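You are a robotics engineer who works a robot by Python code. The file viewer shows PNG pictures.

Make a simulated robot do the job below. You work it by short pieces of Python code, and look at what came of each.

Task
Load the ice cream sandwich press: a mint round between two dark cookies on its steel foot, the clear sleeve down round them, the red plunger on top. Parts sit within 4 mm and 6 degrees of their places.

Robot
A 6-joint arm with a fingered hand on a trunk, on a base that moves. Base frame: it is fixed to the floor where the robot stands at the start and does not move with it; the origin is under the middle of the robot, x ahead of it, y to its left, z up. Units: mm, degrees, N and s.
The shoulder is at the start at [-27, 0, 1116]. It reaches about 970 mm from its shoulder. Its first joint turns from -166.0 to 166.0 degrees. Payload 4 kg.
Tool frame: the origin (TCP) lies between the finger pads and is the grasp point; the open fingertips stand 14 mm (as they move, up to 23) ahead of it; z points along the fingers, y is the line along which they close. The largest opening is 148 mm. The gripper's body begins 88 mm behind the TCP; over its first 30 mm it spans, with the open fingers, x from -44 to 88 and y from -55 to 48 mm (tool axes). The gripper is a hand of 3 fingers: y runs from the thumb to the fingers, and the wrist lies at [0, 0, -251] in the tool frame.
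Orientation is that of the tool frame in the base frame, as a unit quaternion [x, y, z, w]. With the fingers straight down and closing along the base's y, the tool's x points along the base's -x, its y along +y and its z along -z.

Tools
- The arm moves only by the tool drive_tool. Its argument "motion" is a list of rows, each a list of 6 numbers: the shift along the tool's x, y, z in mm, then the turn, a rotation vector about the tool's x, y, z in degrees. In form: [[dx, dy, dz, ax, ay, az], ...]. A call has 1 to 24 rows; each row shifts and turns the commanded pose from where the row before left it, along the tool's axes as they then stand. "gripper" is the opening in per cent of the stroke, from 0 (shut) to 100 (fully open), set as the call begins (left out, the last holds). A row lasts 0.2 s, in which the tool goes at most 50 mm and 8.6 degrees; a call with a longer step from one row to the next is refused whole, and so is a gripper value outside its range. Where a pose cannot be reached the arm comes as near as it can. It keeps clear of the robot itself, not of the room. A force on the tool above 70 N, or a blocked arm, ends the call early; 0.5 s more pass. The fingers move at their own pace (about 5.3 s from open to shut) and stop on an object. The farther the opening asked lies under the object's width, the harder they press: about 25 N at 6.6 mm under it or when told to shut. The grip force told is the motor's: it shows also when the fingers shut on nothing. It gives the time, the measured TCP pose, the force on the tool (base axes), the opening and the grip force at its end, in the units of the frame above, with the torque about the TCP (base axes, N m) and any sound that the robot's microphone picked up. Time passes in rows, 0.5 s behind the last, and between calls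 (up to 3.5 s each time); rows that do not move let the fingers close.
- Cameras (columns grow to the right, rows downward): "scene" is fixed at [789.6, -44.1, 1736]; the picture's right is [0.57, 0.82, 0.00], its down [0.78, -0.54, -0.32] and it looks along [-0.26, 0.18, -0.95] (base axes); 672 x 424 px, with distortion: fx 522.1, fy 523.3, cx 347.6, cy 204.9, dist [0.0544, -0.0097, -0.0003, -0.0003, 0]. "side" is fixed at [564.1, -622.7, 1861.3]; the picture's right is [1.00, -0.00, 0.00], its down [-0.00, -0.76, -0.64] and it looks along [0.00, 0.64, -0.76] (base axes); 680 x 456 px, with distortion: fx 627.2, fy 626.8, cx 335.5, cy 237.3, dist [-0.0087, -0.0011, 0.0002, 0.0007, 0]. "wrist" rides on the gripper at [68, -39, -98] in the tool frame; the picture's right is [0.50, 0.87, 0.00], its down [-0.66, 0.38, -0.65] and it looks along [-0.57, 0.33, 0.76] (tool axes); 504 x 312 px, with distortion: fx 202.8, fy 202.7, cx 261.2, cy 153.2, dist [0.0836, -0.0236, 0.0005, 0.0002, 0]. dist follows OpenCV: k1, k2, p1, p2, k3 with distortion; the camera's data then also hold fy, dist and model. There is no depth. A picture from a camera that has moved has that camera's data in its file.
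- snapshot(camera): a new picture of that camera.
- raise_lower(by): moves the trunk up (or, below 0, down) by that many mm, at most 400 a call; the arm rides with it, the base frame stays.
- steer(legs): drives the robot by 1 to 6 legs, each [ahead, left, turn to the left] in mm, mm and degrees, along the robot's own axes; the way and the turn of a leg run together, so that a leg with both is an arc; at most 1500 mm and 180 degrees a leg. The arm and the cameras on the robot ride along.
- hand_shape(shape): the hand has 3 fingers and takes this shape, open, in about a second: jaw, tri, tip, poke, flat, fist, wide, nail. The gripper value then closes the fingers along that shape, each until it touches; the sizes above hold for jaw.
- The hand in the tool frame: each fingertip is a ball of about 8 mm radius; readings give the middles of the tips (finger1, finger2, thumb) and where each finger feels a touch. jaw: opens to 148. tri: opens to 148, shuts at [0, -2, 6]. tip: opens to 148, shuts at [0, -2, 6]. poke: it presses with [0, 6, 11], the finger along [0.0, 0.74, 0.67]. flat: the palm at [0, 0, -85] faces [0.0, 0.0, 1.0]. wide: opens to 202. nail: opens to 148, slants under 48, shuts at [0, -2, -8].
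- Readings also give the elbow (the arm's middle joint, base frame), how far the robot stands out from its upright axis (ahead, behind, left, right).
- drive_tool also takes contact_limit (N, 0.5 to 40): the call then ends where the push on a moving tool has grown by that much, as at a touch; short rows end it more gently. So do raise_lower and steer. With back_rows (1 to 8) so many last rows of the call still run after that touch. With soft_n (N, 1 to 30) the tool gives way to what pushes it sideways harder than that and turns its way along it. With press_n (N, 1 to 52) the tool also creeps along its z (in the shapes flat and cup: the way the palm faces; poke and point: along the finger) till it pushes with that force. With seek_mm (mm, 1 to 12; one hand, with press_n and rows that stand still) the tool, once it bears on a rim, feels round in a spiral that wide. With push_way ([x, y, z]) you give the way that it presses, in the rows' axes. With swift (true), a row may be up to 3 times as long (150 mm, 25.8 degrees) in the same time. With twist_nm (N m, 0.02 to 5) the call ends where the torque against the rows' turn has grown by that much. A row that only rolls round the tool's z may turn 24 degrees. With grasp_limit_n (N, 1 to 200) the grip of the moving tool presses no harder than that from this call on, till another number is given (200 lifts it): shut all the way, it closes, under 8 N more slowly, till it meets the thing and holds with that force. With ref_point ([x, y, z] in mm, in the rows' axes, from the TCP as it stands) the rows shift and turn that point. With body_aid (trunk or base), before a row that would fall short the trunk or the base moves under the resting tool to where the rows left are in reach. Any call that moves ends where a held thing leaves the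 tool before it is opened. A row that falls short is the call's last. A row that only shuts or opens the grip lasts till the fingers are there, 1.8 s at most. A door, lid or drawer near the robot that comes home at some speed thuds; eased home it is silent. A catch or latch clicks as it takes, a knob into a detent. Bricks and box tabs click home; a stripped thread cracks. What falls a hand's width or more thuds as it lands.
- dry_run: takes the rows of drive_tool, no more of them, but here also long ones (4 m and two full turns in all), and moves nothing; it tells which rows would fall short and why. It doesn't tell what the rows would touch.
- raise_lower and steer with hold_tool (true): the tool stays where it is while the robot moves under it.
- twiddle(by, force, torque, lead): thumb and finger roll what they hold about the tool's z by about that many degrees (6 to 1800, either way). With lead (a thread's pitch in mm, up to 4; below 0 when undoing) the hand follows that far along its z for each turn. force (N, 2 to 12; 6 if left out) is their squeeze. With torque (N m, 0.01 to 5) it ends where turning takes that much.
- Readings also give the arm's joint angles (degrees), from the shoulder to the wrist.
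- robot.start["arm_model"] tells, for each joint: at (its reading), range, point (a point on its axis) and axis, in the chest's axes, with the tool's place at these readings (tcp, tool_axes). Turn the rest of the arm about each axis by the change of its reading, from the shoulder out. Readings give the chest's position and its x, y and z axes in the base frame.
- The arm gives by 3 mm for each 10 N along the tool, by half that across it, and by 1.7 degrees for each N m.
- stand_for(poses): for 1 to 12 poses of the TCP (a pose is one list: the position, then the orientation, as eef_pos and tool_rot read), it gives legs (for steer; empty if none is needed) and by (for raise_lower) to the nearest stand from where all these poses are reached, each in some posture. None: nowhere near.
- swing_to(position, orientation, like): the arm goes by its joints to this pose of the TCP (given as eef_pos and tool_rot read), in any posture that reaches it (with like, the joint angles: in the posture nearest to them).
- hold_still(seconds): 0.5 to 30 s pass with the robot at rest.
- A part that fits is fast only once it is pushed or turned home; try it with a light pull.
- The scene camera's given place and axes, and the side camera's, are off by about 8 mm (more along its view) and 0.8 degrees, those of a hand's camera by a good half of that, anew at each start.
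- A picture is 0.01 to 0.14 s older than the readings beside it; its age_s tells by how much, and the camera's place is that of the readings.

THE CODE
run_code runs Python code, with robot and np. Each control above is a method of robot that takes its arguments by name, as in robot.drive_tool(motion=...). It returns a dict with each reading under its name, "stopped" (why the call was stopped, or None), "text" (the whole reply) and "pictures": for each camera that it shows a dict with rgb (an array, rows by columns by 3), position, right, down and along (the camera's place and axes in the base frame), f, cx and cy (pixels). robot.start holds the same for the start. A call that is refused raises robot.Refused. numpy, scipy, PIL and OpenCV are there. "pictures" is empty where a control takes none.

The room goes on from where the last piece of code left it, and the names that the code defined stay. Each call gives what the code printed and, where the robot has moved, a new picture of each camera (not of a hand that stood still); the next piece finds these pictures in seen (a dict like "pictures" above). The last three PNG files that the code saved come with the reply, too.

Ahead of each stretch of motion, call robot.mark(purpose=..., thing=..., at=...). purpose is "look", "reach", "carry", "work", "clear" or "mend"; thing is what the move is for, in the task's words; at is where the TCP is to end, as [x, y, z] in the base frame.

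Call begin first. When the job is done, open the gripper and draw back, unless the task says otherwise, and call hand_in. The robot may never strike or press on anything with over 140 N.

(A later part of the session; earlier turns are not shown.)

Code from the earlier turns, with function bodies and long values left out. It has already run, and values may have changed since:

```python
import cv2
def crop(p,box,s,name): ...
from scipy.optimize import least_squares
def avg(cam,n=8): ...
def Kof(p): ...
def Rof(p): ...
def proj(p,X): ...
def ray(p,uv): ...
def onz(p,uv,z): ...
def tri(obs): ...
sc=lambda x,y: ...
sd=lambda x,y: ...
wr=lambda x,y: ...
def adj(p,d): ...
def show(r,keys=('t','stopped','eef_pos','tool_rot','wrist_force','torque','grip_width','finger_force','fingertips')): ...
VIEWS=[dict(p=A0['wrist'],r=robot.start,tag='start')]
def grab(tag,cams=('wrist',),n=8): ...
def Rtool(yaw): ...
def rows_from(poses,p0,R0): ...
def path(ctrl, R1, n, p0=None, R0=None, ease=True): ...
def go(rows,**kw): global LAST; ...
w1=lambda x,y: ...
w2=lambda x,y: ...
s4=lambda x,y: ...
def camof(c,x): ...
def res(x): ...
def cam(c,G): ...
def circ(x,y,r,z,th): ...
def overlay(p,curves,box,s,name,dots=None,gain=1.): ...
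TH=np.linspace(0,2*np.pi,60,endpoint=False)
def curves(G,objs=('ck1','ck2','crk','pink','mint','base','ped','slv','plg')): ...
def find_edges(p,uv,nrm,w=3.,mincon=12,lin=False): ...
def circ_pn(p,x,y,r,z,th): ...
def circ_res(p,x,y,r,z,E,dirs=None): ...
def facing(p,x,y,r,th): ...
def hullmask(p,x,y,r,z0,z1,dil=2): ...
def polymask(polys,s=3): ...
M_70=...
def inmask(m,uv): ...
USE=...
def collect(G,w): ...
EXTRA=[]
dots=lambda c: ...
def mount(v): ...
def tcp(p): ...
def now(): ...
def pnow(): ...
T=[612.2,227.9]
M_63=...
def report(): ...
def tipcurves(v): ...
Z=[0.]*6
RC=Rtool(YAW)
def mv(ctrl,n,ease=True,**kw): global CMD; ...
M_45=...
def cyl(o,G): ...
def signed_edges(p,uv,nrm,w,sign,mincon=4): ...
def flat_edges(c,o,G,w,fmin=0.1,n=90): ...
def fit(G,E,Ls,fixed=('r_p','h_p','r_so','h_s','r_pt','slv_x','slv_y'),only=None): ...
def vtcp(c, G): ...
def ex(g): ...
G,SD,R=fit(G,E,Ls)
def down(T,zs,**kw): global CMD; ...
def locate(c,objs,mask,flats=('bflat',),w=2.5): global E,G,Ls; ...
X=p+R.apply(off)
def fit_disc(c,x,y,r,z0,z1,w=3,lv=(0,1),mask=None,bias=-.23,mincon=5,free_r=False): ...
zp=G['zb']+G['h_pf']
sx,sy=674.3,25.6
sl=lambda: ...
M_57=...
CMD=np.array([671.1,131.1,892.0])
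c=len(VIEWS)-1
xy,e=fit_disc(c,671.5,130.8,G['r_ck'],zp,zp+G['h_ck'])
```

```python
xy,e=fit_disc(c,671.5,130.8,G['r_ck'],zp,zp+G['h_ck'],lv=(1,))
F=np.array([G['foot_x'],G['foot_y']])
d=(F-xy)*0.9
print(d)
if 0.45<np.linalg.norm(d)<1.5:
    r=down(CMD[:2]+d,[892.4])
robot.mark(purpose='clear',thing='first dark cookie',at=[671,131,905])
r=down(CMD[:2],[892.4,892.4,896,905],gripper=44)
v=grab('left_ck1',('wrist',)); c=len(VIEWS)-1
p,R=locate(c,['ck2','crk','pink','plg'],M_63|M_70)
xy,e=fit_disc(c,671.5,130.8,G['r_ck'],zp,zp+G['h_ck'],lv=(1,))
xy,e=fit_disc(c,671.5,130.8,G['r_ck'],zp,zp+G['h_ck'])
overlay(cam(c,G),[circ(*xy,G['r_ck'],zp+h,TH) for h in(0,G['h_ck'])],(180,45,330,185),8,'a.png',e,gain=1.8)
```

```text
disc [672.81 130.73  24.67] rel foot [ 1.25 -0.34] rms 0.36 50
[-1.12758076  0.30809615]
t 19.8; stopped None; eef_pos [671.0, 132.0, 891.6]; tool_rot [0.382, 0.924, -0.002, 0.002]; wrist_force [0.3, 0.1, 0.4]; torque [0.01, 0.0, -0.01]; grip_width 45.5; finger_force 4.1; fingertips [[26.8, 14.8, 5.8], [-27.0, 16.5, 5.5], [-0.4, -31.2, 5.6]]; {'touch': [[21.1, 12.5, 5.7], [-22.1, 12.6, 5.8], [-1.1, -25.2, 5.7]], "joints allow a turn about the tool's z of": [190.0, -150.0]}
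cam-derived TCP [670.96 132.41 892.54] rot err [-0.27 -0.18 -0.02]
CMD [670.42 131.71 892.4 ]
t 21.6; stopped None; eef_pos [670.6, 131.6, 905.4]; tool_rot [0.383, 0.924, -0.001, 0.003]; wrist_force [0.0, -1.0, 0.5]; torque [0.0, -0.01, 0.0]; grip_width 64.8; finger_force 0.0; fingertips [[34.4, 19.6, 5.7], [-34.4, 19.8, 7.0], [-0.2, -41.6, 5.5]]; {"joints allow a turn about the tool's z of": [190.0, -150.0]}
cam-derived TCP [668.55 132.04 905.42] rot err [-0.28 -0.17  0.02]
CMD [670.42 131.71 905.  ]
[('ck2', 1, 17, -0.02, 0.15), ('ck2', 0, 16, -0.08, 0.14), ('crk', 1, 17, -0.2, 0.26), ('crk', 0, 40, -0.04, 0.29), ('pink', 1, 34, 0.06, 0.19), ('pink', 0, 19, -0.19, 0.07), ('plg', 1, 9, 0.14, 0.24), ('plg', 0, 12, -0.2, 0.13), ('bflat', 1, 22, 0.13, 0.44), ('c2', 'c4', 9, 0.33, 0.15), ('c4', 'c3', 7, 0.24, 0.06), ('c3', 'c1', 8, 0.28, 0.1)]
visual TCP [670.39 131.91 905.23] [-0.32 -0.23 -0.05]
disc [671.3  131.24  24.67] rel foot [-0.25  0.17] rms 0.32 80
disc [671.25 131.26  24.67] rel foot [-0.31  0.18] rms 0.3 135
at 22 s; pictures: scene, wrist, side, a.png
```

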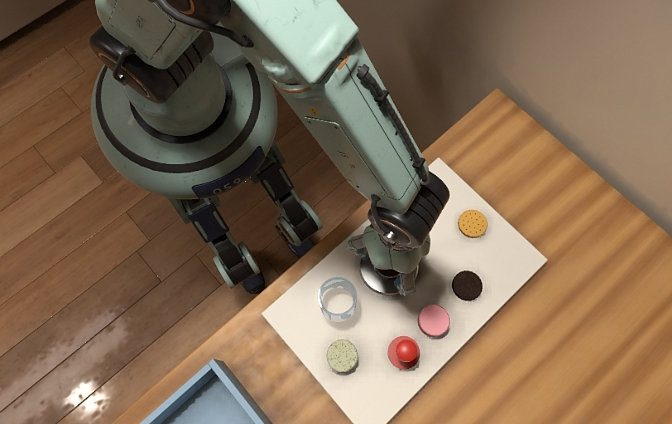

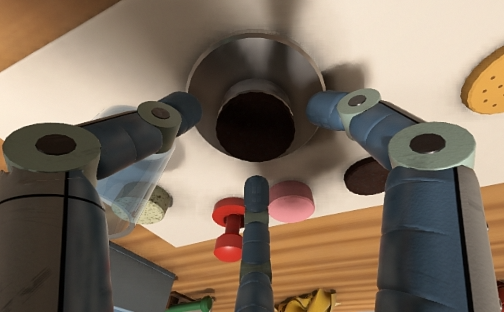

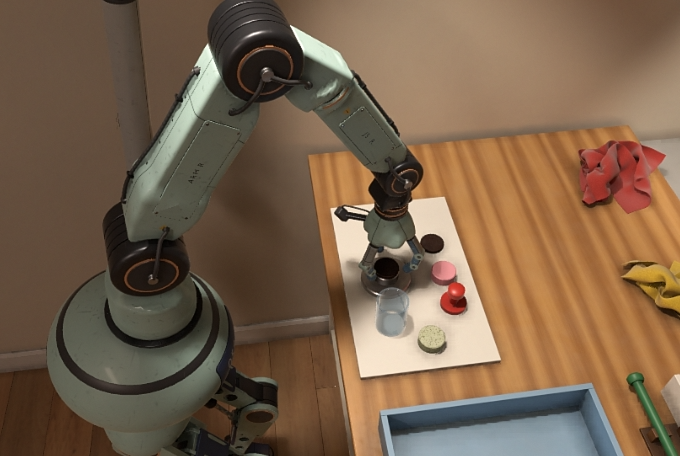

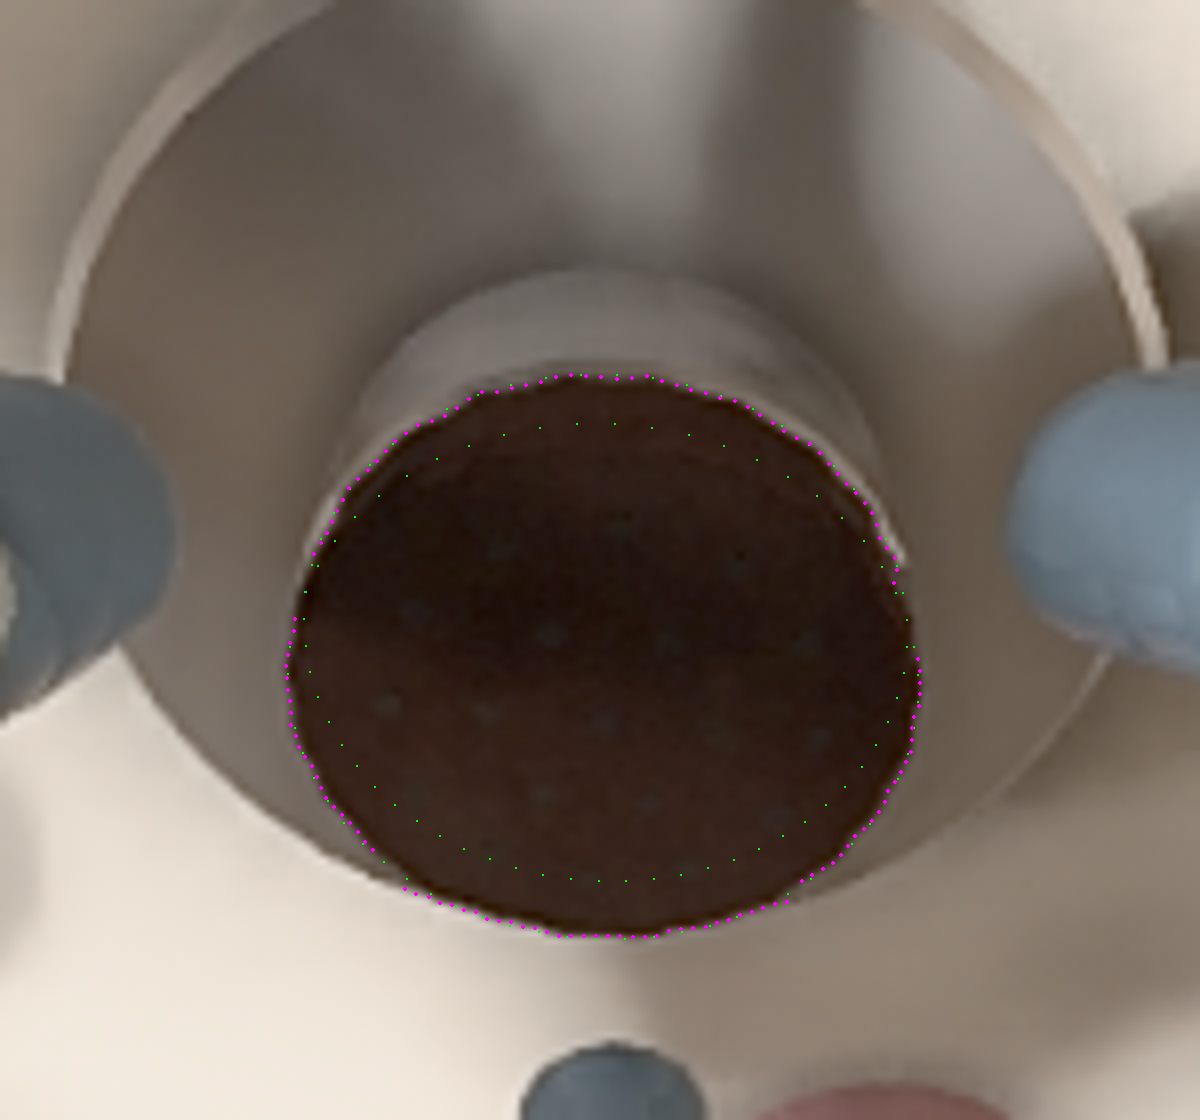

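```python
CK1=xy.copy(); G['slv_x'],G['slv_y']=674.4,25.3; G['h_s']=73.5; G['r_so']=29.8
def spheres(width):
    rt=width/2+8; S=[]
    for a in(30,150,270):
        u=np.array([np.cos(np.radians(a)),np.sin(np.radians(a))])
        for rr,z,R_ in((rt,6,9),(rt+11,-6,11),(rt+18,-19,11),(rt+24,-32,13),(rt+12,-60,12)): S.append([*(u*rr),z,R_])
    S.append([68,-39,-105,24]); return np.array(S)
def clearance(poses,width,obs,held=None):
    S=spheres(width); out={}
    P=np.array([CMD]+[p for p,_ in poses]); P=np.concatenate([np.linspace(a,b,6) for a,b in zip(P[:-1],P[1:])])
    for k,(x,y,r,z0,z1) in obs.items():
        X=P[:,None,:]+RC.apply(S[:,:3])[None]; dr=np.hypot(X[...,0]-x,X[...,1]-y)-r; dz=X[...,2]-z1
        d=np.where((dr>0)|(dz>0),np.hypot(np.maximum(dr,0),np.maximum(dz,0)),np.maximum(dr,dz))-S[:,3]; out[k]=round(float(d.min()),1)
        if held:
            dr=np.hypot(P[:,0]-x,P[:,1]-y)-r-held[0]; dz=P[:,2]-held[1]-z1; out[k+'_held']=round(float(np.where((dr>0)|(dz>0),np.hypot(np.maximum(dr,0),np.maximum(dz,0)),np.maximum(dr,dz)).min()),1)
    return out
OBS=dict(slv=cyl('slv',G),pink=cyl('pink',G),plg=cyl('plg',G),knob=(G['plg_x'],G['plg_y'],15,853,910),stack=(*F,25.5,853,891),crk=cyl('crk',G))
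Mx=[747.2,-16.5]
ctrl=[[670.4,131.7,985],[705,75,985],[*Mx,1000],[*Mx,960],[*Mx,893]]
_,o=path(ctrl,RC,14,p0=CMD,R0=RC); print(np.round([a[0] for a in o])); cl=clearance(o,65,OBS); print(cl)
assert min(v for k,v in cl.items() if k!='stack')>12
robot.mark(purpose='reach',thing='mint round',at=[*Mx,869.5])
r=mv(ctrl,14)
v=grab('above_mint',('wrist','side')); c=len(VIEWS)-1
overlay(cam(c,G),curves(G,('mint','slv','plg','pink')),(0,0,504,312),3,'a.png',gain=1.3)
```

```text
[[671. 131. 914.]
 [672. 129. 928.]
 [675. 123. 944.]
 [682. 111. 960.]
 [692.  93. 971.]
 [703.  72. 978.]
 [715.  50. 981.]
 [726.  27. 979.]
 [736.   6. 970.]
 [743.  -8. 954.]
 [746. -14. 934.]
 [747. -16. 916.]
 [747. -16. 902.]
 [747. -16. 893.]]
{'slv': 16.9, 'pink': 47.2, 'plg': 47.0, 'knob': 45.9, 'stack': 6.9, 'crk': 97.0}
t 24.8; stopped None; eef_pos [747.7, -15.8, 893.1]; tool_rot [0.383, 0.924, -0.001, 0.001]; wrist_force [0.4, 0.6, -0.4]; torque [0.01, -0.03, 0.0]; grip_width 64.8; finger_force 0.1; fingertips [[34.4, 19.6, 5.7], [-34.4, 19.8, 7.0], [-0.2, -41.6, 5.5]]; {"joints allow a turn about the tool's z of": [220.0, -120.0]}
cam-derived TCP [746.76 -15.83 893.2 ] rot err [-0.14 -0.11  0.01]
CMD [747.2 -16.5 893. ]
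at 25 s; pictures: scene, wrist, side, a.png
```

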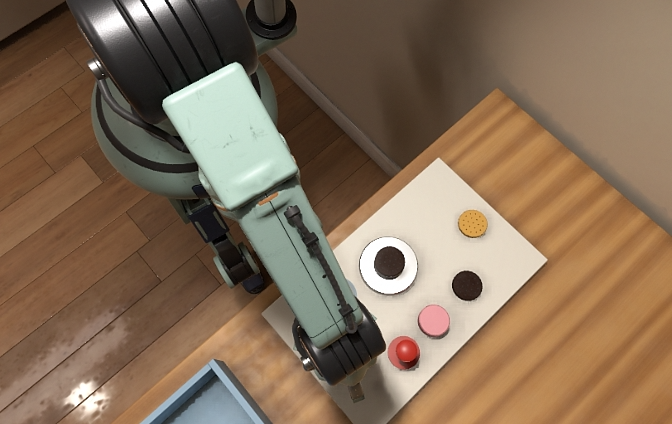

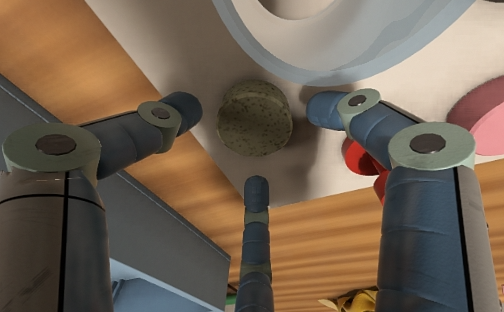

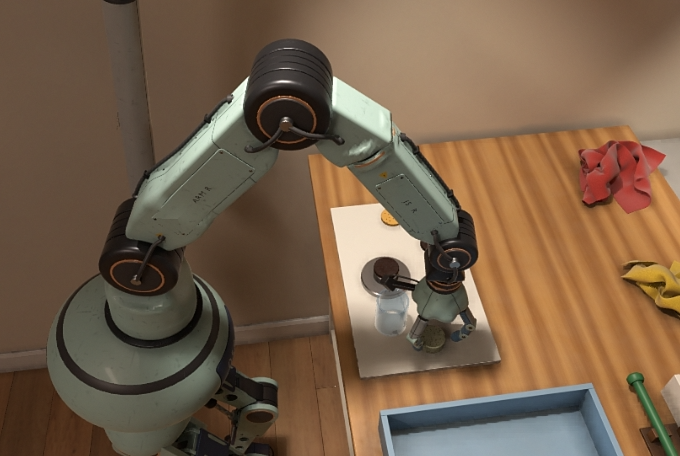

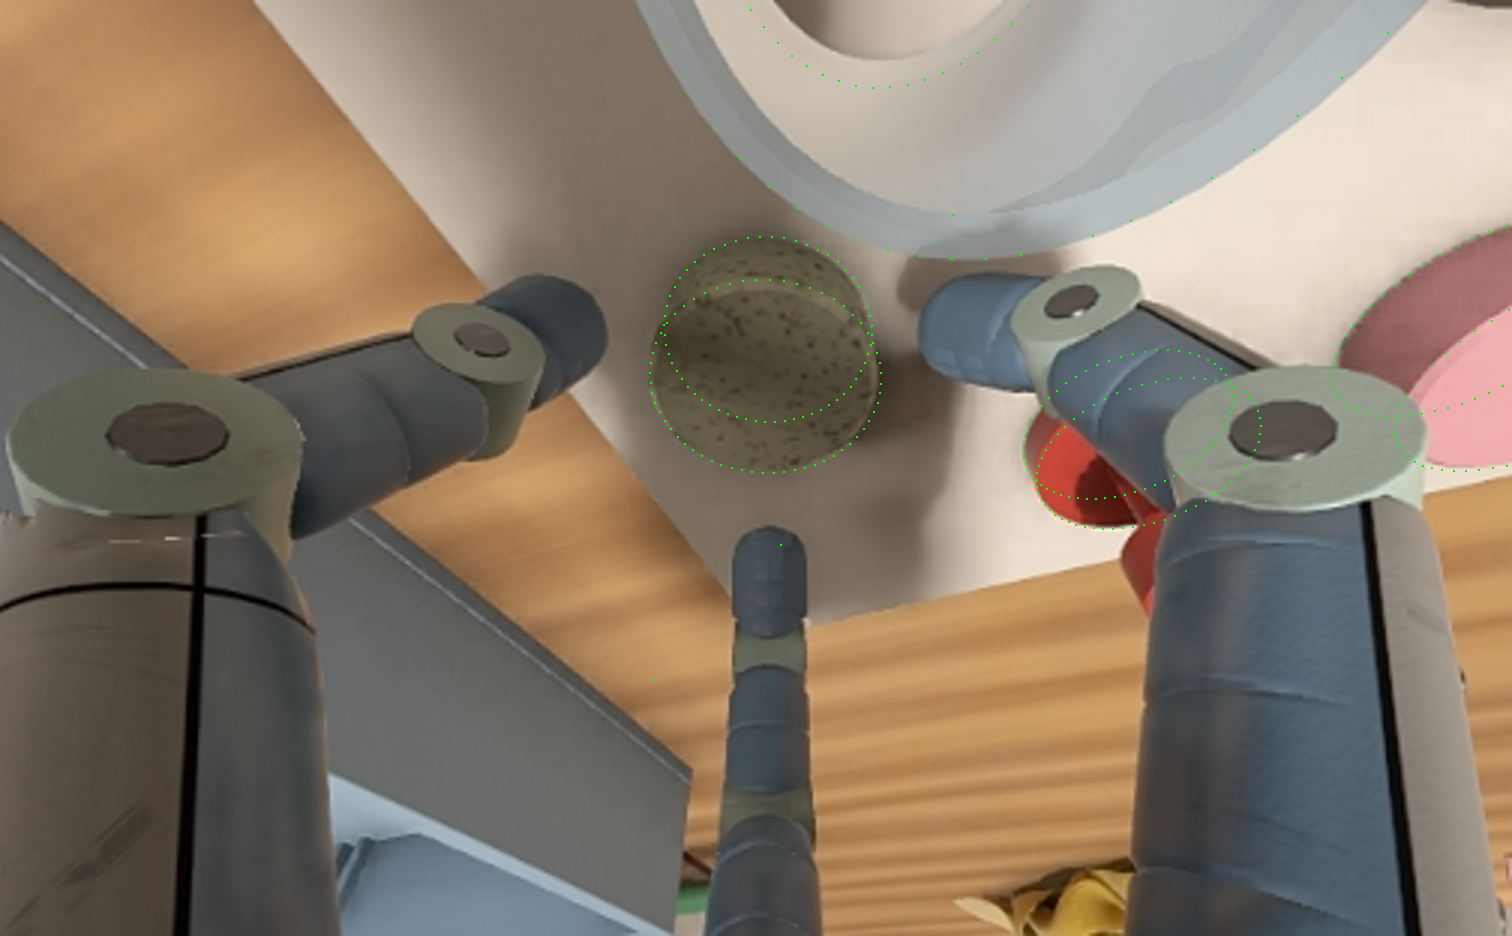

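```python
C_ABOVE_MINT=c
r=mv([[746.9,-16.7,870]],4,gripper=40)
r=go([Z,Z],gripper=0,grasp_limit_n=5)
v=grab('grip_mint',('wrist','side')); c=len(VIEWS)-1; C_GRIP_MINT=c
overlay(cam(c,G),curves(G,('mint','slv','plg','pink')),(0,0,504,312),3,'a.png',gain=1.3)
```

```text
t 26.0; stopped None; eef_pos [747.2, -15.6, 869.1]; tool_rot [0.383, 0.924, -0.001, 0.001]; wrist_force [-0.5, -0.3, 0.2]; torque [-0.01, -0.01, -0.02]; grip_width 57.1; finger_force 0.2; fingertips [[32.5, 19.5, 6.2], [-31.6, 17.9, 5.5], [-0.5, -36.5, 5.8]]; {"joints allow a turn about the tool's z of": [220.0, -120.0]}
cam-derived TCP [747.4  -16.72 870.81] rot err [-0.21 -0.25  0.03]
CMD [746.9 -16.7 870. ]
t 27.3; stopped None; eef_pos [747.2, -15.5, 869.3]; tool_rot [0.383, 0.924, -0.002, 0.001]; wrist_force [0.5, 0.8, 0.7]; torque [-0.01, -0.01, 0.01]; grip_width 45.5; finger_force 5.3; fingertips [[26.7, 14.9, 4.1], [-25.3, 16.5, 6.4], [-0.3, -30.0, 6.3]]; {'mean force': [0.02, -0.02, 0.23], 'touch': [[21.2, 12.3, 5.4], [-22.0, 11.5, 5.6], [-1.4, -23.8, 6.2]], "joints allow a turn about the tool's z of": [220.0, -120.0]}
at 27 s; pictures: scene, wrist, side, a.png
```

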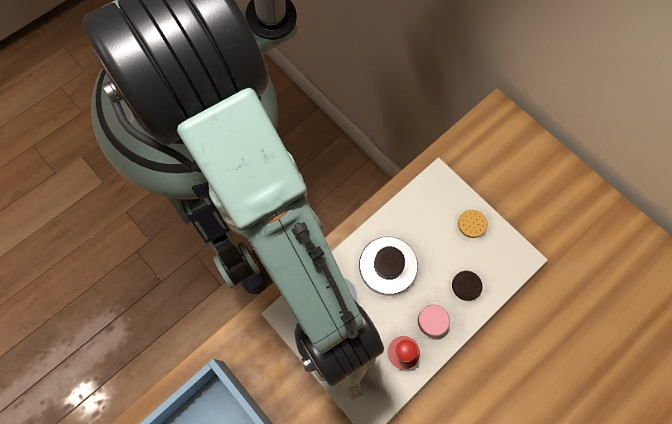

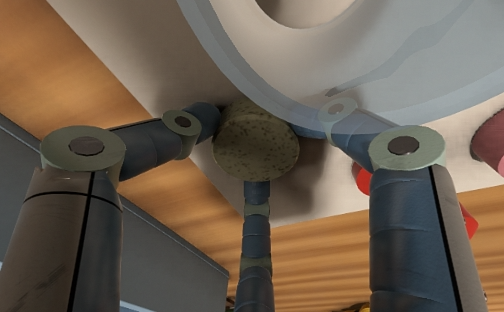

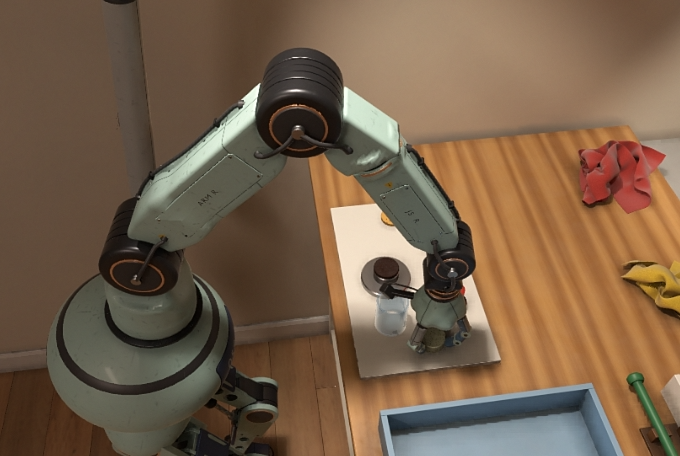

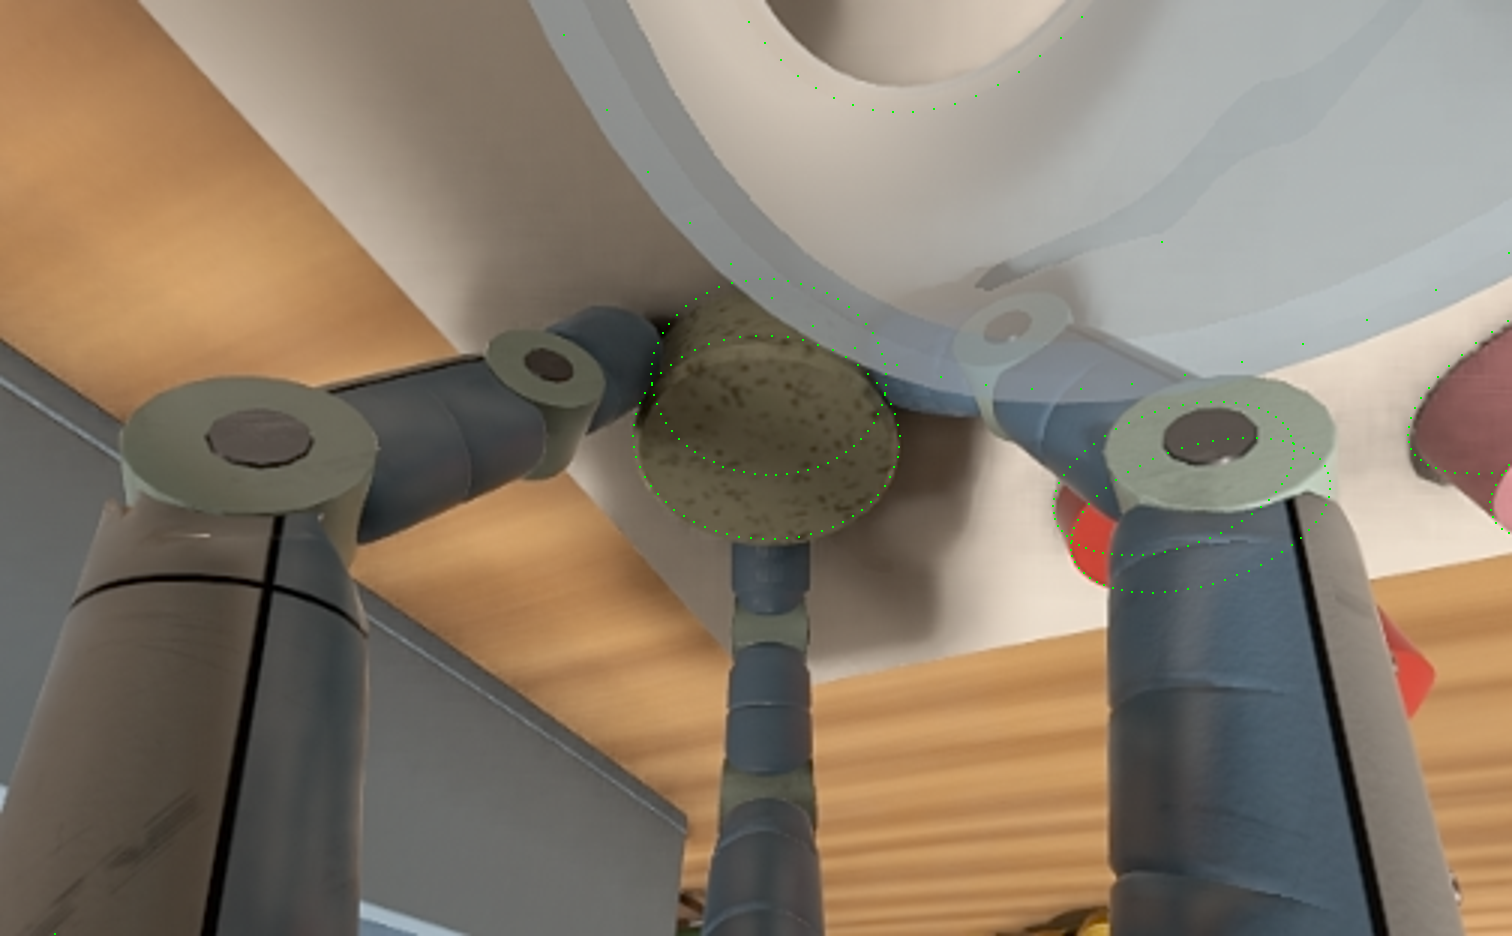

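```python
p,R=locate(c,['pink','plg'],M_45,flats=())
xy,e=fit_disc(c,*Mx,G['r_ic'],G['zb'],G['zb']+G['h_ic'],lv=(1,),bias=0,mincon=3)
offm=R.inv().apply(np.array([*xy,G['zb']])-p); print('off',offm,'world',RC.apply(offm))
T=F-np.array([0.7,-0.4])
ctrl=[[746.9,-16.7,950],[746.9,-16.7,1005],[705,75,990],[*T,995],[*T,913]]
OBS.pop('mint',None)
_,o=path(ctrl,RC,16,p0=CMD,R0=RC); cl=clearance(o,45,OBS,held=(25,17)); print(cl)
assert min(v for k,v in cl.items() if 'stack' not in k)>10
robot.mark(purpose='carry',thing='mint round',at=[float(T[0]),float(T[1]),907.5])
r=mv(ctrl,16)
v=grab('hover_mint',('wrist','side')); c=len(VIEWS)-1
p,R=locate(c,['ck2','crk','pink','plg'],M_45); X=p+R.apply(offm); print('mint bottom',X,X[:2]-F)
xy,e=fit_disc(c,*X[:2],G['r_ic'],X[2],X[2]+G['h_ic'],bias=0)
overlay(cam(c,G),[circ(*xy,G['r_ic'],X[2]+h,TH) for h in(0,G['h_ic'])]+[circ(*CK1,G['r_ck'],zp,TH)],(180,50,330,195),8,'a.png',e,gain=1.5)
```

```text
code9:22: RuntimeWarning: invalid value encountered in cast
  m=np.zeros(p['rgb'].shape[:2],np.uint8); h=cv2.convexHull(np.round(proj(p,np.r_[circ(x,y,r,z0,TH),circ(x,y,r,z1,TH)])).astype(np.int32)); cv2.fillConvexPoly(m,h,1)
Traceback (most recent call last):
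  File "code23", line 2, in <module>
    p,R=locate(c,['pink','plg'],M_45,flats=())
        ~~~~~~^^^^^^^^^^^^^^^^^^^^^^^^^^^^^^^^
  File "code16", line 18, in locate
    G,sd_,R_=fit(G,E,Ls,only=[f'v{c}_{j}' for j in range(6)])
             ~~~^^^^^^^^^^^^^^^^^^^^^^^^^^^^^^^^^^^^^^^^^^^^^
  File "code15", line 41, in fit
    s=least_squares(res,[G[k] for k in keys],x_scale='jac',max_nfev=12)
  File "code15", line 36, in res
    r=np.concatenate(r)/.5; r=np.sign(r)*np.sqrt(np.log1p((r/.7)**2))*.7
      ~~~~~~~~~~~~~~^^^
ValueError: need at least one array to concatenate
at 27 s; pictures: none, as the robot has not moved
```

```python
def valid(p,X):
    Y=(X-p['position'])@Rof(p).T; return (Y[:,2]>5)&(np.hypot(Y[:,0],Y[:,1])<1.7*Y[:,2])
def hullmask(p,x,y,r,z0,z1,dil=2):
    m=np.zeros(p['rgb'].shape[:2],np.uint8); X=np.r_[circ(x,y,r,z0,TH),circ(x,y,r,z1,TH)]; X=X[valid(p,X)]
    if len(X)>2: cv2.fillConvexPoly(m,cv2.convexHull(np.round(proj(p,X)).astype(np.int32)),1)
    return cv2.dilate(m,np.ones((2*dil+1,)*2,np.uint8))>0
G.update(r_si=26.5,r_sb=26.5)
_cyl2=cyl
def cyl(o,G):
    if o=='slvi': return G['slv_x'],G['slv_y'],G['r_si'],G['zb'],G['zb']+G['h_s']
    if o=='slvb': return G['slv_x'],G['slv_y'],G['r_sb'],G['zb'],G['zb']
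    return _cyl2(o,G)
def rim_edges(c,o,G,w,sel=None,mincon=4):
    p=cam(c,G); x,y,r,_,z=cyl(o,G); th=np.linspace(0,2*np.pi,120,endpoint=False); th=th[valid(p,circ(x,y,r,z,th))]
    if sel: th=th[sel(facing(p,x,y,r,th))]
    uv,nn=circ_pn(p,x,y,r,z,th); k=~inmask(VIEWS[c]['mask'] if not isinstance(c,str) else np.zeros(p['rgb'].shape[:2],bool),uv); e,ok,_=find_edges(p,uv[k],nn[k],w,mincon); return (c,o,1,e[ok])
ca_,cg_=C_ABOVE_MINT,C_GRIP_MINT
VIEWS[ca_]['mask']=M_63|M_70; VIEWS[cg_]['mask']=M_45
for c_ in(ca_,cg_):
    for j in range(6): G[f'v{c_}_{j}']=0.
keep=dict(USE); ke=list(EXTRA); USE.clear(); USE.update({ca_:['mint','pink','plg'],cg_:['pink','plg']})
EXTRA[:]=[lambda g:np.concatenate([(vtcp(k,g)[0]-VIEWS[k]['r']['eef_pos'])/.6 for k in(ca_,cg_)])]
for w in(6,2):
    E,Ls=collect(G,min(w,2.5)); E+=[rim_edges(k,o,G,w) for k in(ca_,cg_) for o in('slv','slvi','slvb')]+[rim_edges(k,'slv',G,1.5,lambda f:f<-.1) for k in('scene',1)]+[rim_edges(k,'slvi',G,1.5,lambda f:f>.6) for k in('scene',1)]
    E=[e for e in E if len(e[3])>2]
    G,sd_,R_=fit(G,E,Ls,only=[f'v{k}_{j}' for k in(ca_,cg_) for j in range(6)]+['slv_x','slv_y','r_so','r_si','r_sb','h_s','mint_x','mint_y'])
USE.clear(); USE.update(keep); EXTRA[:]=ke
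print({k:(round(G[k],2),round(float(sd_[k]),2)) for k in sd_})
print([(e[:3],len(q),round(float(np.median(q)),2),round(float(q.std()),2)) for e,q in zip(E+Ls,R_)])
p,R=vtcp(cg_,G); print(p,vtcp(ca_,G)[0])
xy,e=fit_disc(cg_,*Mx,G['r_ic'],G['zb'],G['zb']+G['h_ic'],lv=(1,),bias=0,mincon=3)
offm=R.inv().apply(np.array([*xy,G['zb']])-p); print('off',offm,'world',RC.apply(offm))
overlay(cam(cg_,G),[circ(*xy,G['r_ic'],G['zb']+G['h_ic'],TH)],(100,0,504,250),3,'a.png',np.r_[e,dots(cg_)],gain=1.3)
```

```text
{'v11_0': (0.18, 0.12), 'v11_1': (0.49, 0.12), 'v11_2': (0.19, 0.13), 'v11_3': (0.04, 0.05), 'v11_4': (-0.01, 0.04), 'v11_5': (0.1, 0.05), 'v12_0': (0.34, 0.1), 'v12_1': (-0.1, 0.12), 'v12_2': (0.33, 0.14), 'v12_3': (-0.06, 0.05), 'v12_4': (0.04, 0.04), 'v12_5': (0.05, 0.05), 'slv_x': (674.62, 0.09), 'slv_y': (25.24, 0.08), 'r_so': (30.11, 0.07), 'r_si': (26.02, 0.06), 'r_sb': (26.26, 0.08), 'h_s': (73.53, 0.16), 'mint_x': (747.57, 0.13), 'mint_y': (-17.26, 0.1)}
[((11, 'mint', 1), 56, -0.27, 0.51), ((11, 'mint', 0), 32, -0.18, 0.22), ((11, 'pink', 1), 18, -0.0, 0.09), ((11, 'pink', 0), 31, -0.05, 0.1), ((11, 'plg', 1), 14, 0.15, 0.1), ((11, 'plg', 0), 7, -0.07, 0.18), ((12, 'pink', 0), 32, -0.02, 0.25), ((12, 'plg', 1), 3, 0.23, 0.14), ((12, 'plg', 0), 7, -0.16, 0.24), ((11, 'slv', 1), 35, 0.0, 0.67), ((11, 'slvi', 1), 41, 0.05, 0.42), ((11, 'slvb', 1), 28, -0.05, 0.34), ((12, 'slv', 1), 14, 0.09, 0.25), ((12, 'slvi', 1), 24, -0.05, 0.27), ((12, 'slvb', 1), 30, 0.05, 0.24), (('scene', 'slv', 1), 53, -0.02, 0.24), ((1, 'slv', 1), 51, -0.0, 0.25), (('scene', 'slvi', 1), 29, 0.1, 0.16), ((1, 'slvi', 1), 29, 0.08, 0.19), ((11, 'c2', 'c4'), 9, 0.07, 0.13), ((11, 'c4', 'c3'), 13, 0.06, 0.16), ((12, 'c2', 'c4'), 8, 0.22, 0.22), ((12, 'c4', 'c3'), 11, 0.32, 0.17)]
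[747.55721451 -16.50081521 870.65365131] [747.34988232 -15.79555089 893.44057792]
disc [748.44 -16.48  24.8 ] rel foot [  76.89 -147.56] rms 0.44 54
off [-0.51575277  0.65126552 17.43038888] world [  0.82520654   0.09582198 -17.43038888]
at 27 s; pictures: a.png
```

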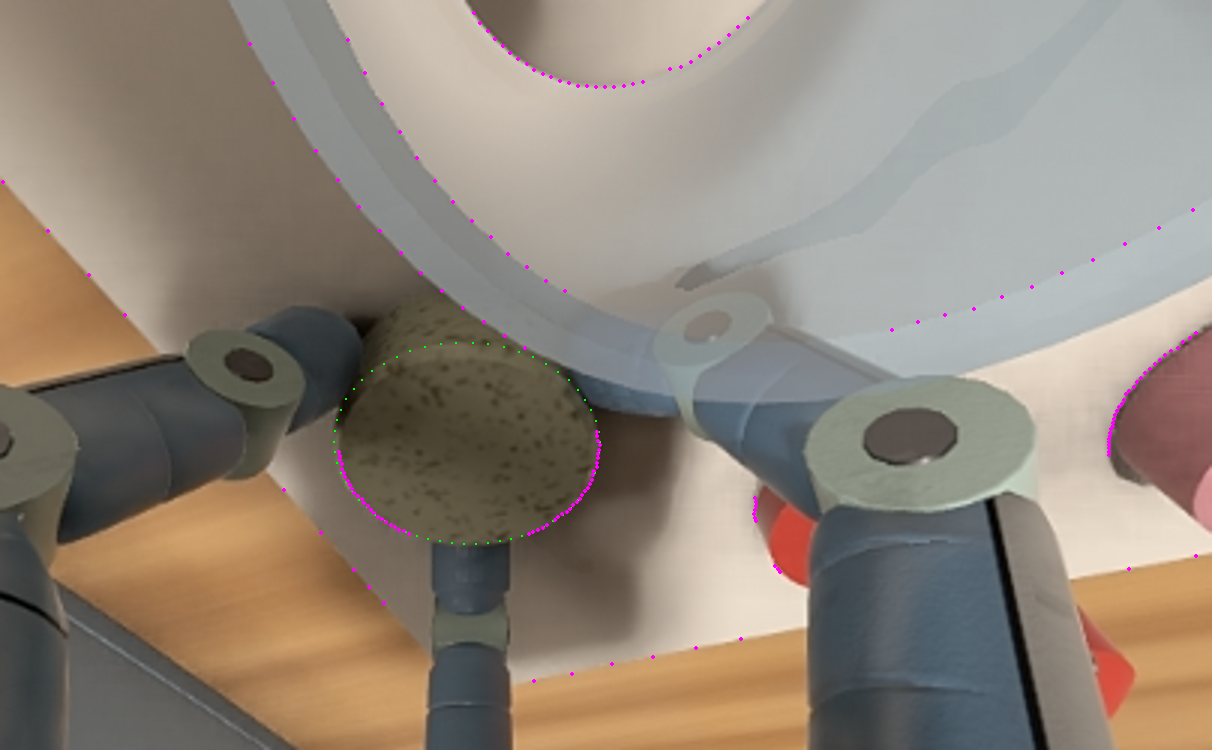

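```python
T=F-np.array([0.8,0.2])
ctrl=[[746.9,-16.7,950],[746.9,-16.7,1005],[705,75,990],[*T,995],[*T,913]]
_,o=path(ctrl,RC,16,p0=CMD,R0=RC); cl=clearance(o,45,OBS,held=(25,17.5)); print(cl)
assert min(v for k,v in cl.items() if 'stack' not in k)>10
robot.mark(purpose='carry',thing='mint round',at=[float(T[0]),float(T[1]),908])
r=mv(ctrl,16)
v=grab('hover_mint',('wrist','side')); c=len(VIEWS)-1
p,R=locate(c,['ck2','crk','pink','plg'],M_45); X=p+R.apply(offm); print('mint bottom',X,X[:2]-F)
xy,e=fit_disc(c,*X[:2],G['r_ic'],X[2],X[2]+G['h_ic'],bias=0)
overlay(cam(c,G),[circ(*xy,G['r_ic'],X[2]+h,TH) for h in(0,G['h_ic'])]+[circ(*CK1,G['r_ck'],zp,TH)],(180,50,330,195),8,'a.png',e,gain=1.5)
```

```text
{'slv': 16.5, 'slv_held': 19.6, 'pink': 58.9, 'pink_held': 70.2, 'plg': 41.7, 'plg_held': 48.6, 'knob': 45.3, 'knob_held': 56.0, 'stack': 7.6, 'stack_held': 4.5, 'crk': 108.8, 'crk_held': 121.9}
t 31.0; stopped None; eef_pos [671.2, 129.5, 913.4]; tool_rot [0.383, 0.924, -0.002, 0.001]; wrist_force [-0.4, -0.4, 0.8]; torque [0.03, 0.01, 0.01]; grip_width 45.4; finger_force 4.6; fingertips [[25.6, 16.2, 5.7], [-26.5, 15.3, 4.8], [-0.3, -30.0, 6.3]]; {'touch': [[21.7, 11.9, 6.5], [-22.4, 12.0, 5.3], [-0.5, -23.7, 6.4]], "joints allow a turn about the tool's z of": [190.0, -150.0]}
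cam-derived TCP [670.5  131.   912.07] rot err [-0.22 -0.15 -0.01]
CMD [670.75 130.87 913.  ]
[('ck2', 1, 11, -0.06, 0.15), ('ck2', 0, 9, -0.0, 0.26), ('crk', 1, 20, -0.08, 0.25), ('crk', 0, 43, -0.06, 0.25), ('pink', 1, 31, 0.08, 0.21), ('pink', 0, 18, -0.12, 0.23), ('plg', 1, 8, 0.2, 0.09), ('plg', 0, 11, -0.43, 0.19), ('bflat', 1, 27, 0.05, 0.31), ('c2', 'c4', 11, 0.37, 0.16), ('c4', 'c3', 11, 0.23, 0.14), ('c3', 'c1', 7, 0.27, 0.09)]
visual TCP [670.64 130.82 912.85] [-0.27 -0.2   0.  ]
mint bottom [671.53012362 130.8286998  895.421814  ] [-0.02415179 -0.24381074]
disc [671.68 130.91  24.8 ] rel foot [ 0.13 -0.17] rms 0.34 91
at 31 s; pictures: scene, wrist, side, a.png
```

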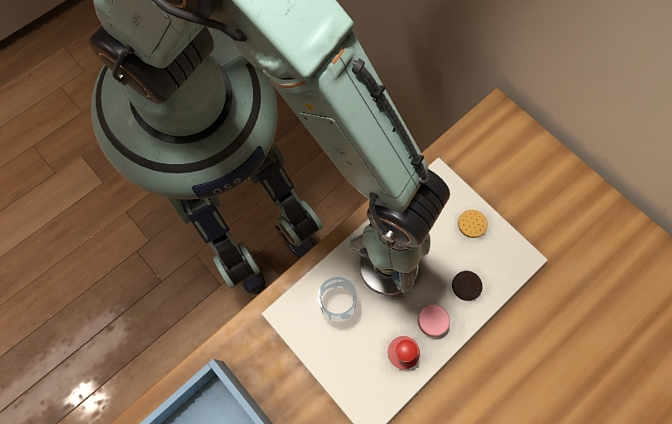

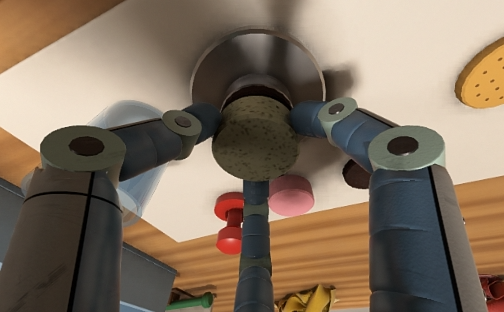

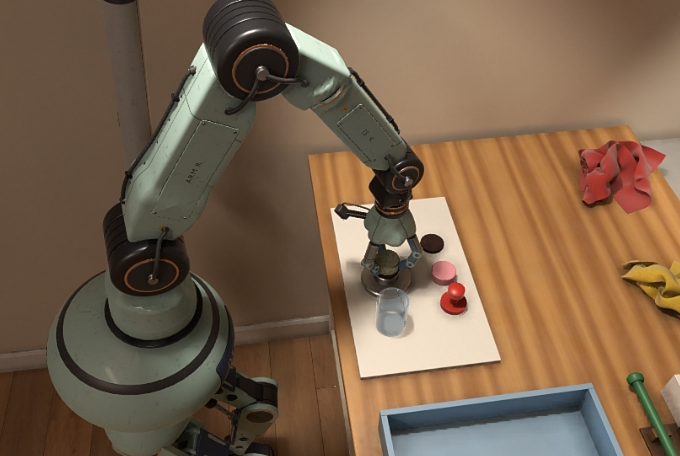

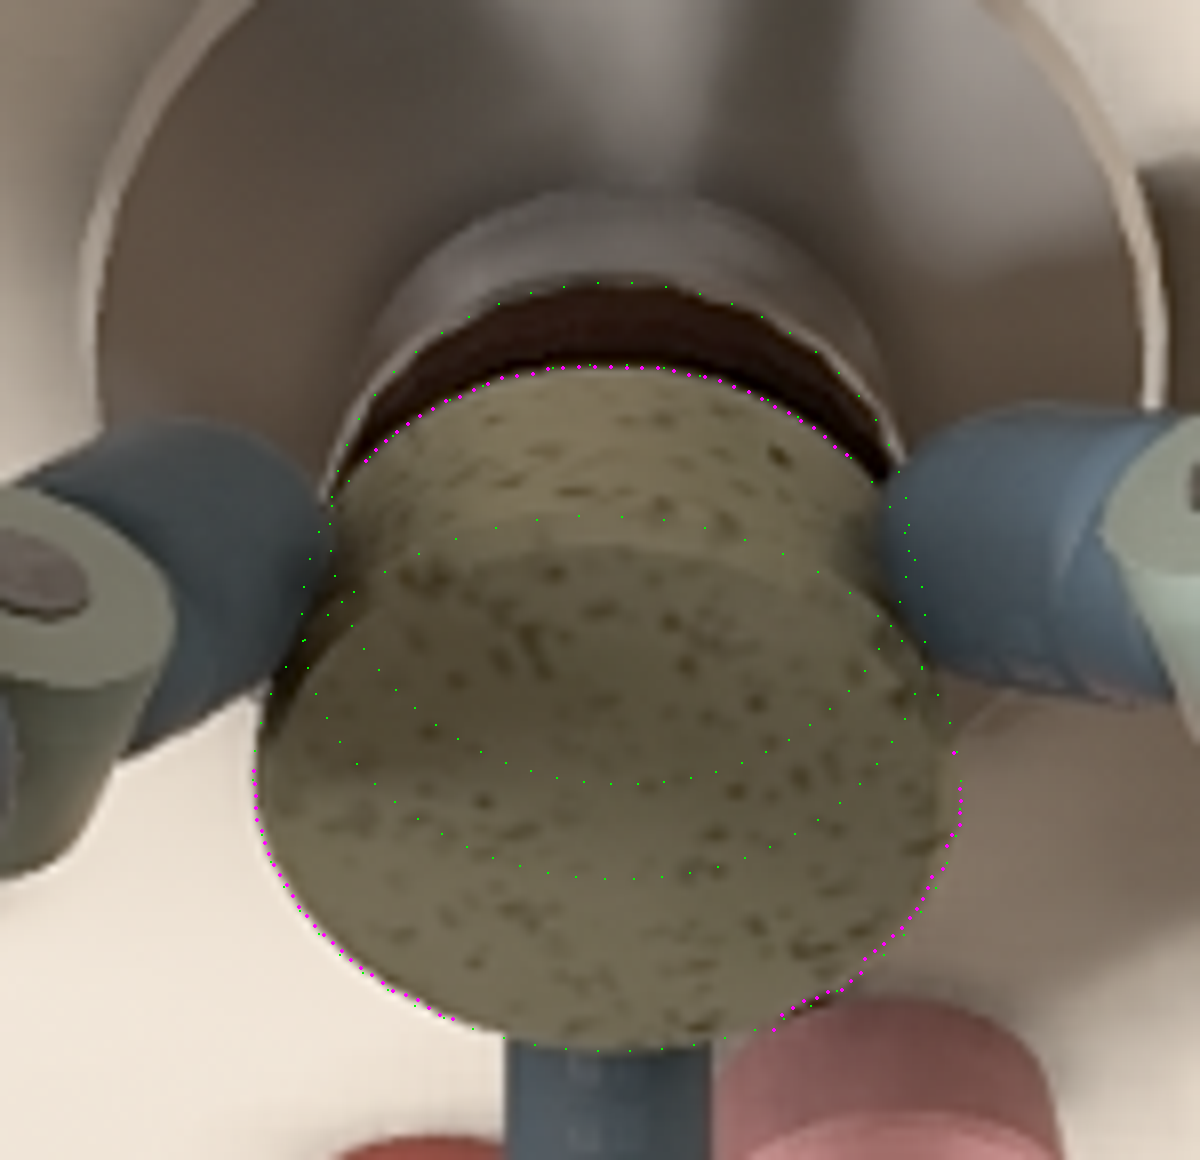

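```python
r=down(CMD[:2]+[-.1,.15],[911,909.5,908.5,907.9],contact_limit=2)
v=grab('set_mint',('wrist',)); c=len(VIEWS)-1
p,R=locate(c,['ck2','crk','pink','plg'],M_45); X=p+R.apply(offm); print('mint bottom',X,X[:2]-F)
z1=zp+7.9
xy,e=fit_disc(c,*X[:2],G['r_ic'],z1,z1+G['h_ic'],bias=0)
overlay(cam(c,G),[circ(*xy,G['r_ic'],z1+h,TH) for h in(0,G['h_ic'])]+[circ(*CK1,G['r_ck'],zp,TH)],(180,50,330,195),8,'a.png',e,gain=1.5)
```

```text
t 32.1; stopped None; eef_pos [670.0, 131.1, 908.2]; tool_rot [0.383, 0.924, -0.002, 0.001]; wrist_force [-0.9, 0.6, 0.3]; torque [0.03, 0.03, 0.03]; grip_width 45.4; finger_force 4.8; fingertips [[25.6, 16.2, 5.7], [-26.5, 15.3, 4.8], [-0.3, -30.0, 6.3]]; {'touch': [[20.7, 10.9, 6.0], [-22.1, 10.3, 4.2], [-1.1, -24.7, 6.3]], "joints allow a turn about the tool's z of": [190.0, -150.0]}
cam-derived TCP [670.07 130.59 908.05] rot err [-0.19 -0.14 -0.06]
CMD [670.65 131.02 907.9 ]
[('ck2', 1, 10, -0.07, 0.14), ('ck2', 0, 10, -0.09, 0.14), ('crk', 1, 18, -0.1, 0.25), ('crk', 0, 41, -0.07, 0.27), ('pink', 1, 33, 0.09, 0.21), ('pink', 0, 18, -0.19, 0.11), ('plg', 1, 9, 0.32, 0.2), ('plg', 0, 11, -0.21, 0.22), ('bflat', 1, 25, 0.11, 0.16), ('c2', 'c4', 10, 0.41, 0.13), ('c4', 'c3', 9, 0.2, 0.13), ('c3', 'c1', 7, 0.22, 0.07)]
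visual TCP [670.59 131.12 908.01] [-0.24 -0.18 -0.01]
mint bottom [671.46498902 131.1389578  890.57902816] [-0.08928638  0.06644727]
disc [671.66 131.17  24.8 ] rel foot [0.11 0.1 ] rms 0.24 88
at 32 s; pictures: scene, wrist, side, a.png
```

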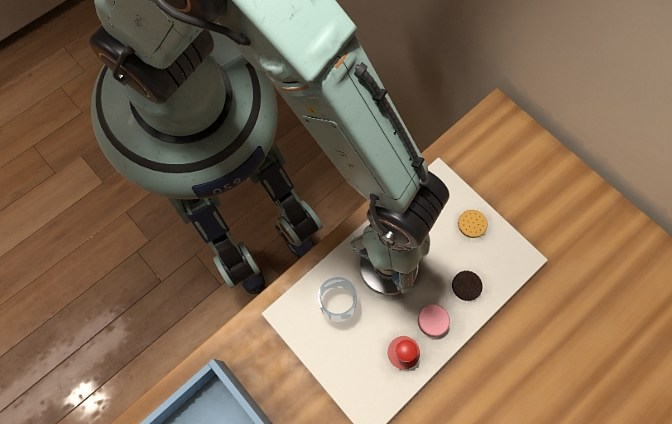

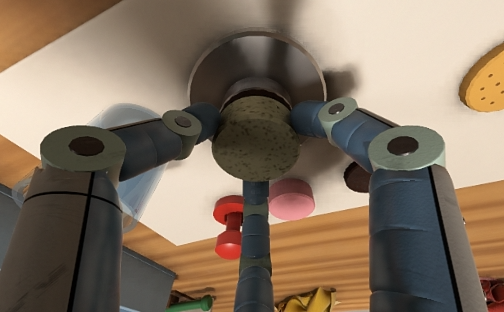

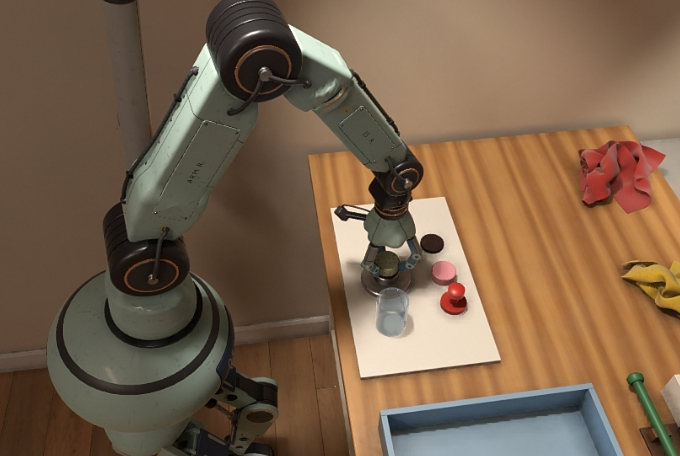

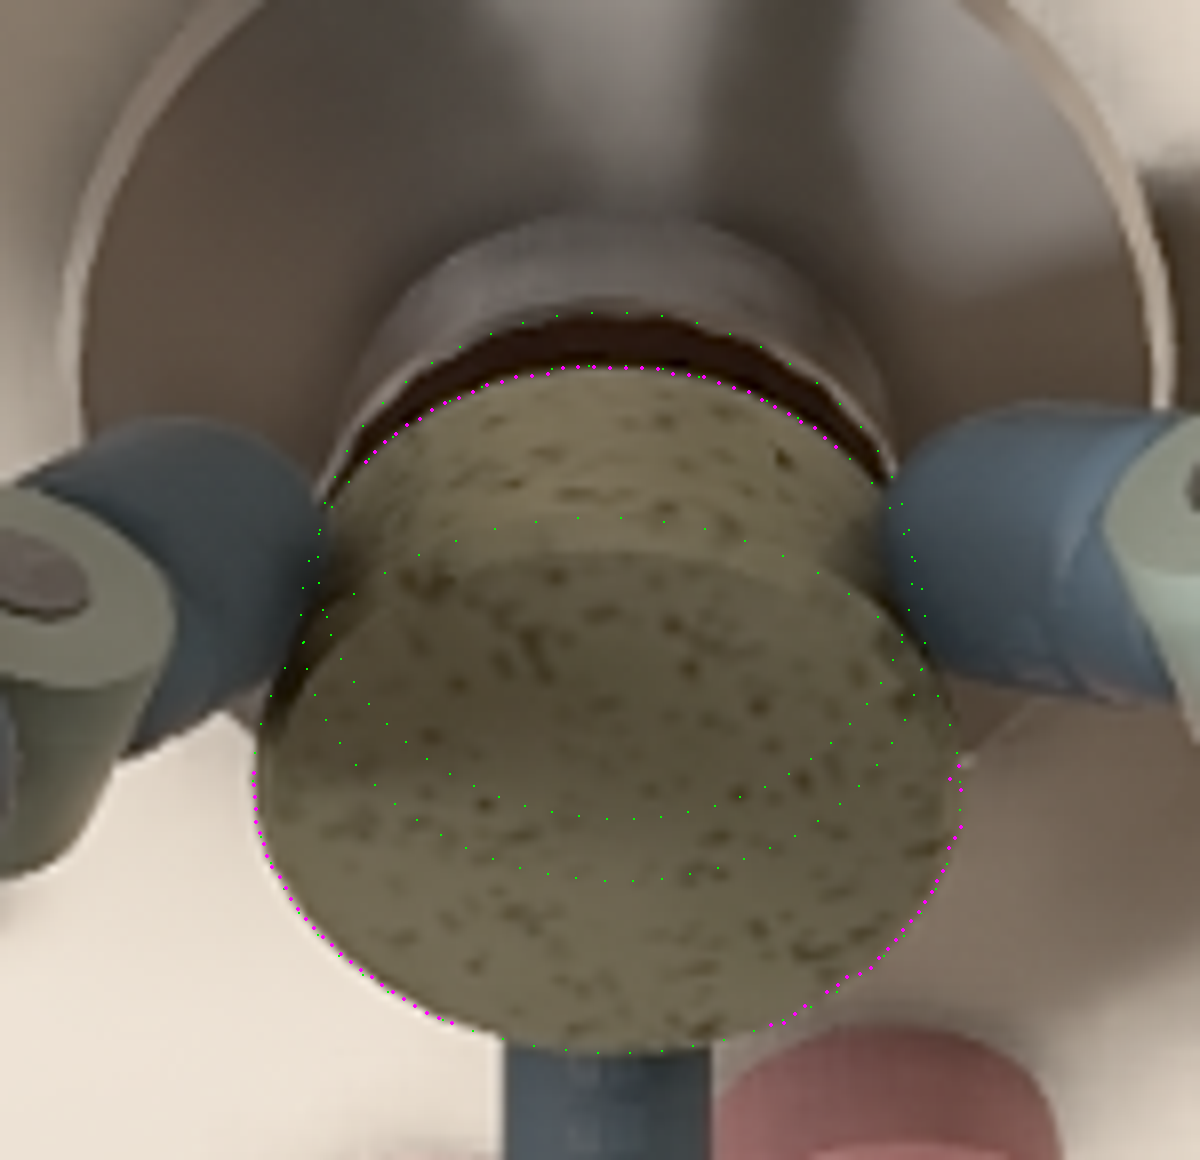

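```python
MINT=xy.copy()
K2=np.array([G['ck2_x'],G['ck2_y']]); T=K2-[0.7,0.2]
OBS['stack']=(*F,25.5,853,911)
robot.mark(purpose='clear',thing='mint round',at=[671,131,925])
r=down(CMD[:2],[907.9,907.9,913,925],gripper=42)
v=grab('left_mint',('wrist',)); c=len(VIEWS)-1
p,R=locate(c,['ck2','crk','pink','plg'],M_63)
MINT,e=fit_disc(c,*MINT,G['r_ic'],z1,z1+G['h_ic'],bias=0)
overlay(cam(c,G),[circ(*MINT,G['r_ic'],z1+h,TH) for h in(0,G['h_ic'])]+[circ(*CK1,G['r_ck'],zp,TH)],(180,40,330,185),8,'b.png',e,gain=1.5)
if np.linalg.norm(MINT-F)<0.8:
    ctrl=[[670.6,131,955],[720,175,960],[*T,950],[*T,874]]
    _,o=path(ctrl,RC,10,p0=CMD,R0=RC); cl=clearance(o,62,OBS); print(cl)
    assert min(cl.values())>6
    robot.mark(purpose='reach',thing='second dark cookie',at=[float(T[0]),float(T[1]),866.5])
    r=mv(ctrl,10)
    v=grab('at_ck2',('wrist',)); c=len(VIEWS)-1
    p,R=locate(c,['ck2','pink'],M_63,flats=()); print(p[:2]-K2)
    overlay(cam(c,G),curves(G,('ck2',)),(0,0,504,312),3,'a.png',dots(c),gain=1.3)
```

```text
t 34.0; stopped None; eef_pos [670.6, 130.3, 924.5]; tool_rot [0.383, 0.924, -0.001, 0.002]; wrist_force [0.3, 1.2, -0.1]; torque [0.01, -0.01, -0.02]; grip_width 62.4; finger_force 0.1; fingertips [[32.1, 20.7, 6.0], [-34.1, 18.3, 5.9], [0.1, -38.2, 6.1]]; {"joints allow a turn about the tool's z of": [190.0, -150.0]}
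cam-derived TCP [670.23 130.33 926.36] rot err [-0.13 -0.31  0.12]
CMD [670.65 131.02 925.  ]
[('ck2', 1, 21, 0.02, 0.14), ('ck2', 0, 12, -0.08, 0.11), ('crk', 1, 26, -0.14, 0.23), ('crk', 0, 48, -0.05, 0.22), ('pink', 1, 30, 0.01, 0.19), ('pink', 0, 18, -0.18, 0.06), ('plg', 1, 7, 0.21, 0.11), ('plg', 0, 12, -0.27, 0.2), ('bflat', 1, 26, 0.02, 0.2), ('c2', 'c4', 11, 0.18, 0.14), ('c4', 'c3', 8, 0.3, 0.06), ('c3', 'c1', 9, 0.27, 0.11)]
visual TCP [670.31 130.92 925.09] [-0.13 -0.32  0.04]
disc [671.39 131.2   24.8 ] rel foot [-0.16  0.12] rms 0.35 132
{'slv': 39.9, 'pink': 33.1, 'plg': 85.2, 'knob': 69.5, 'stack': 6.0, 'crk': 39.1}
Traceback (most recent call last):
  File "code27", line 14, in <module>
    assert min(cl.values())>6
           ^^^^^^^^^^^^^^^^^^
AssertionError
at 34 s; pictures: scene, wrist, side, b.png
```

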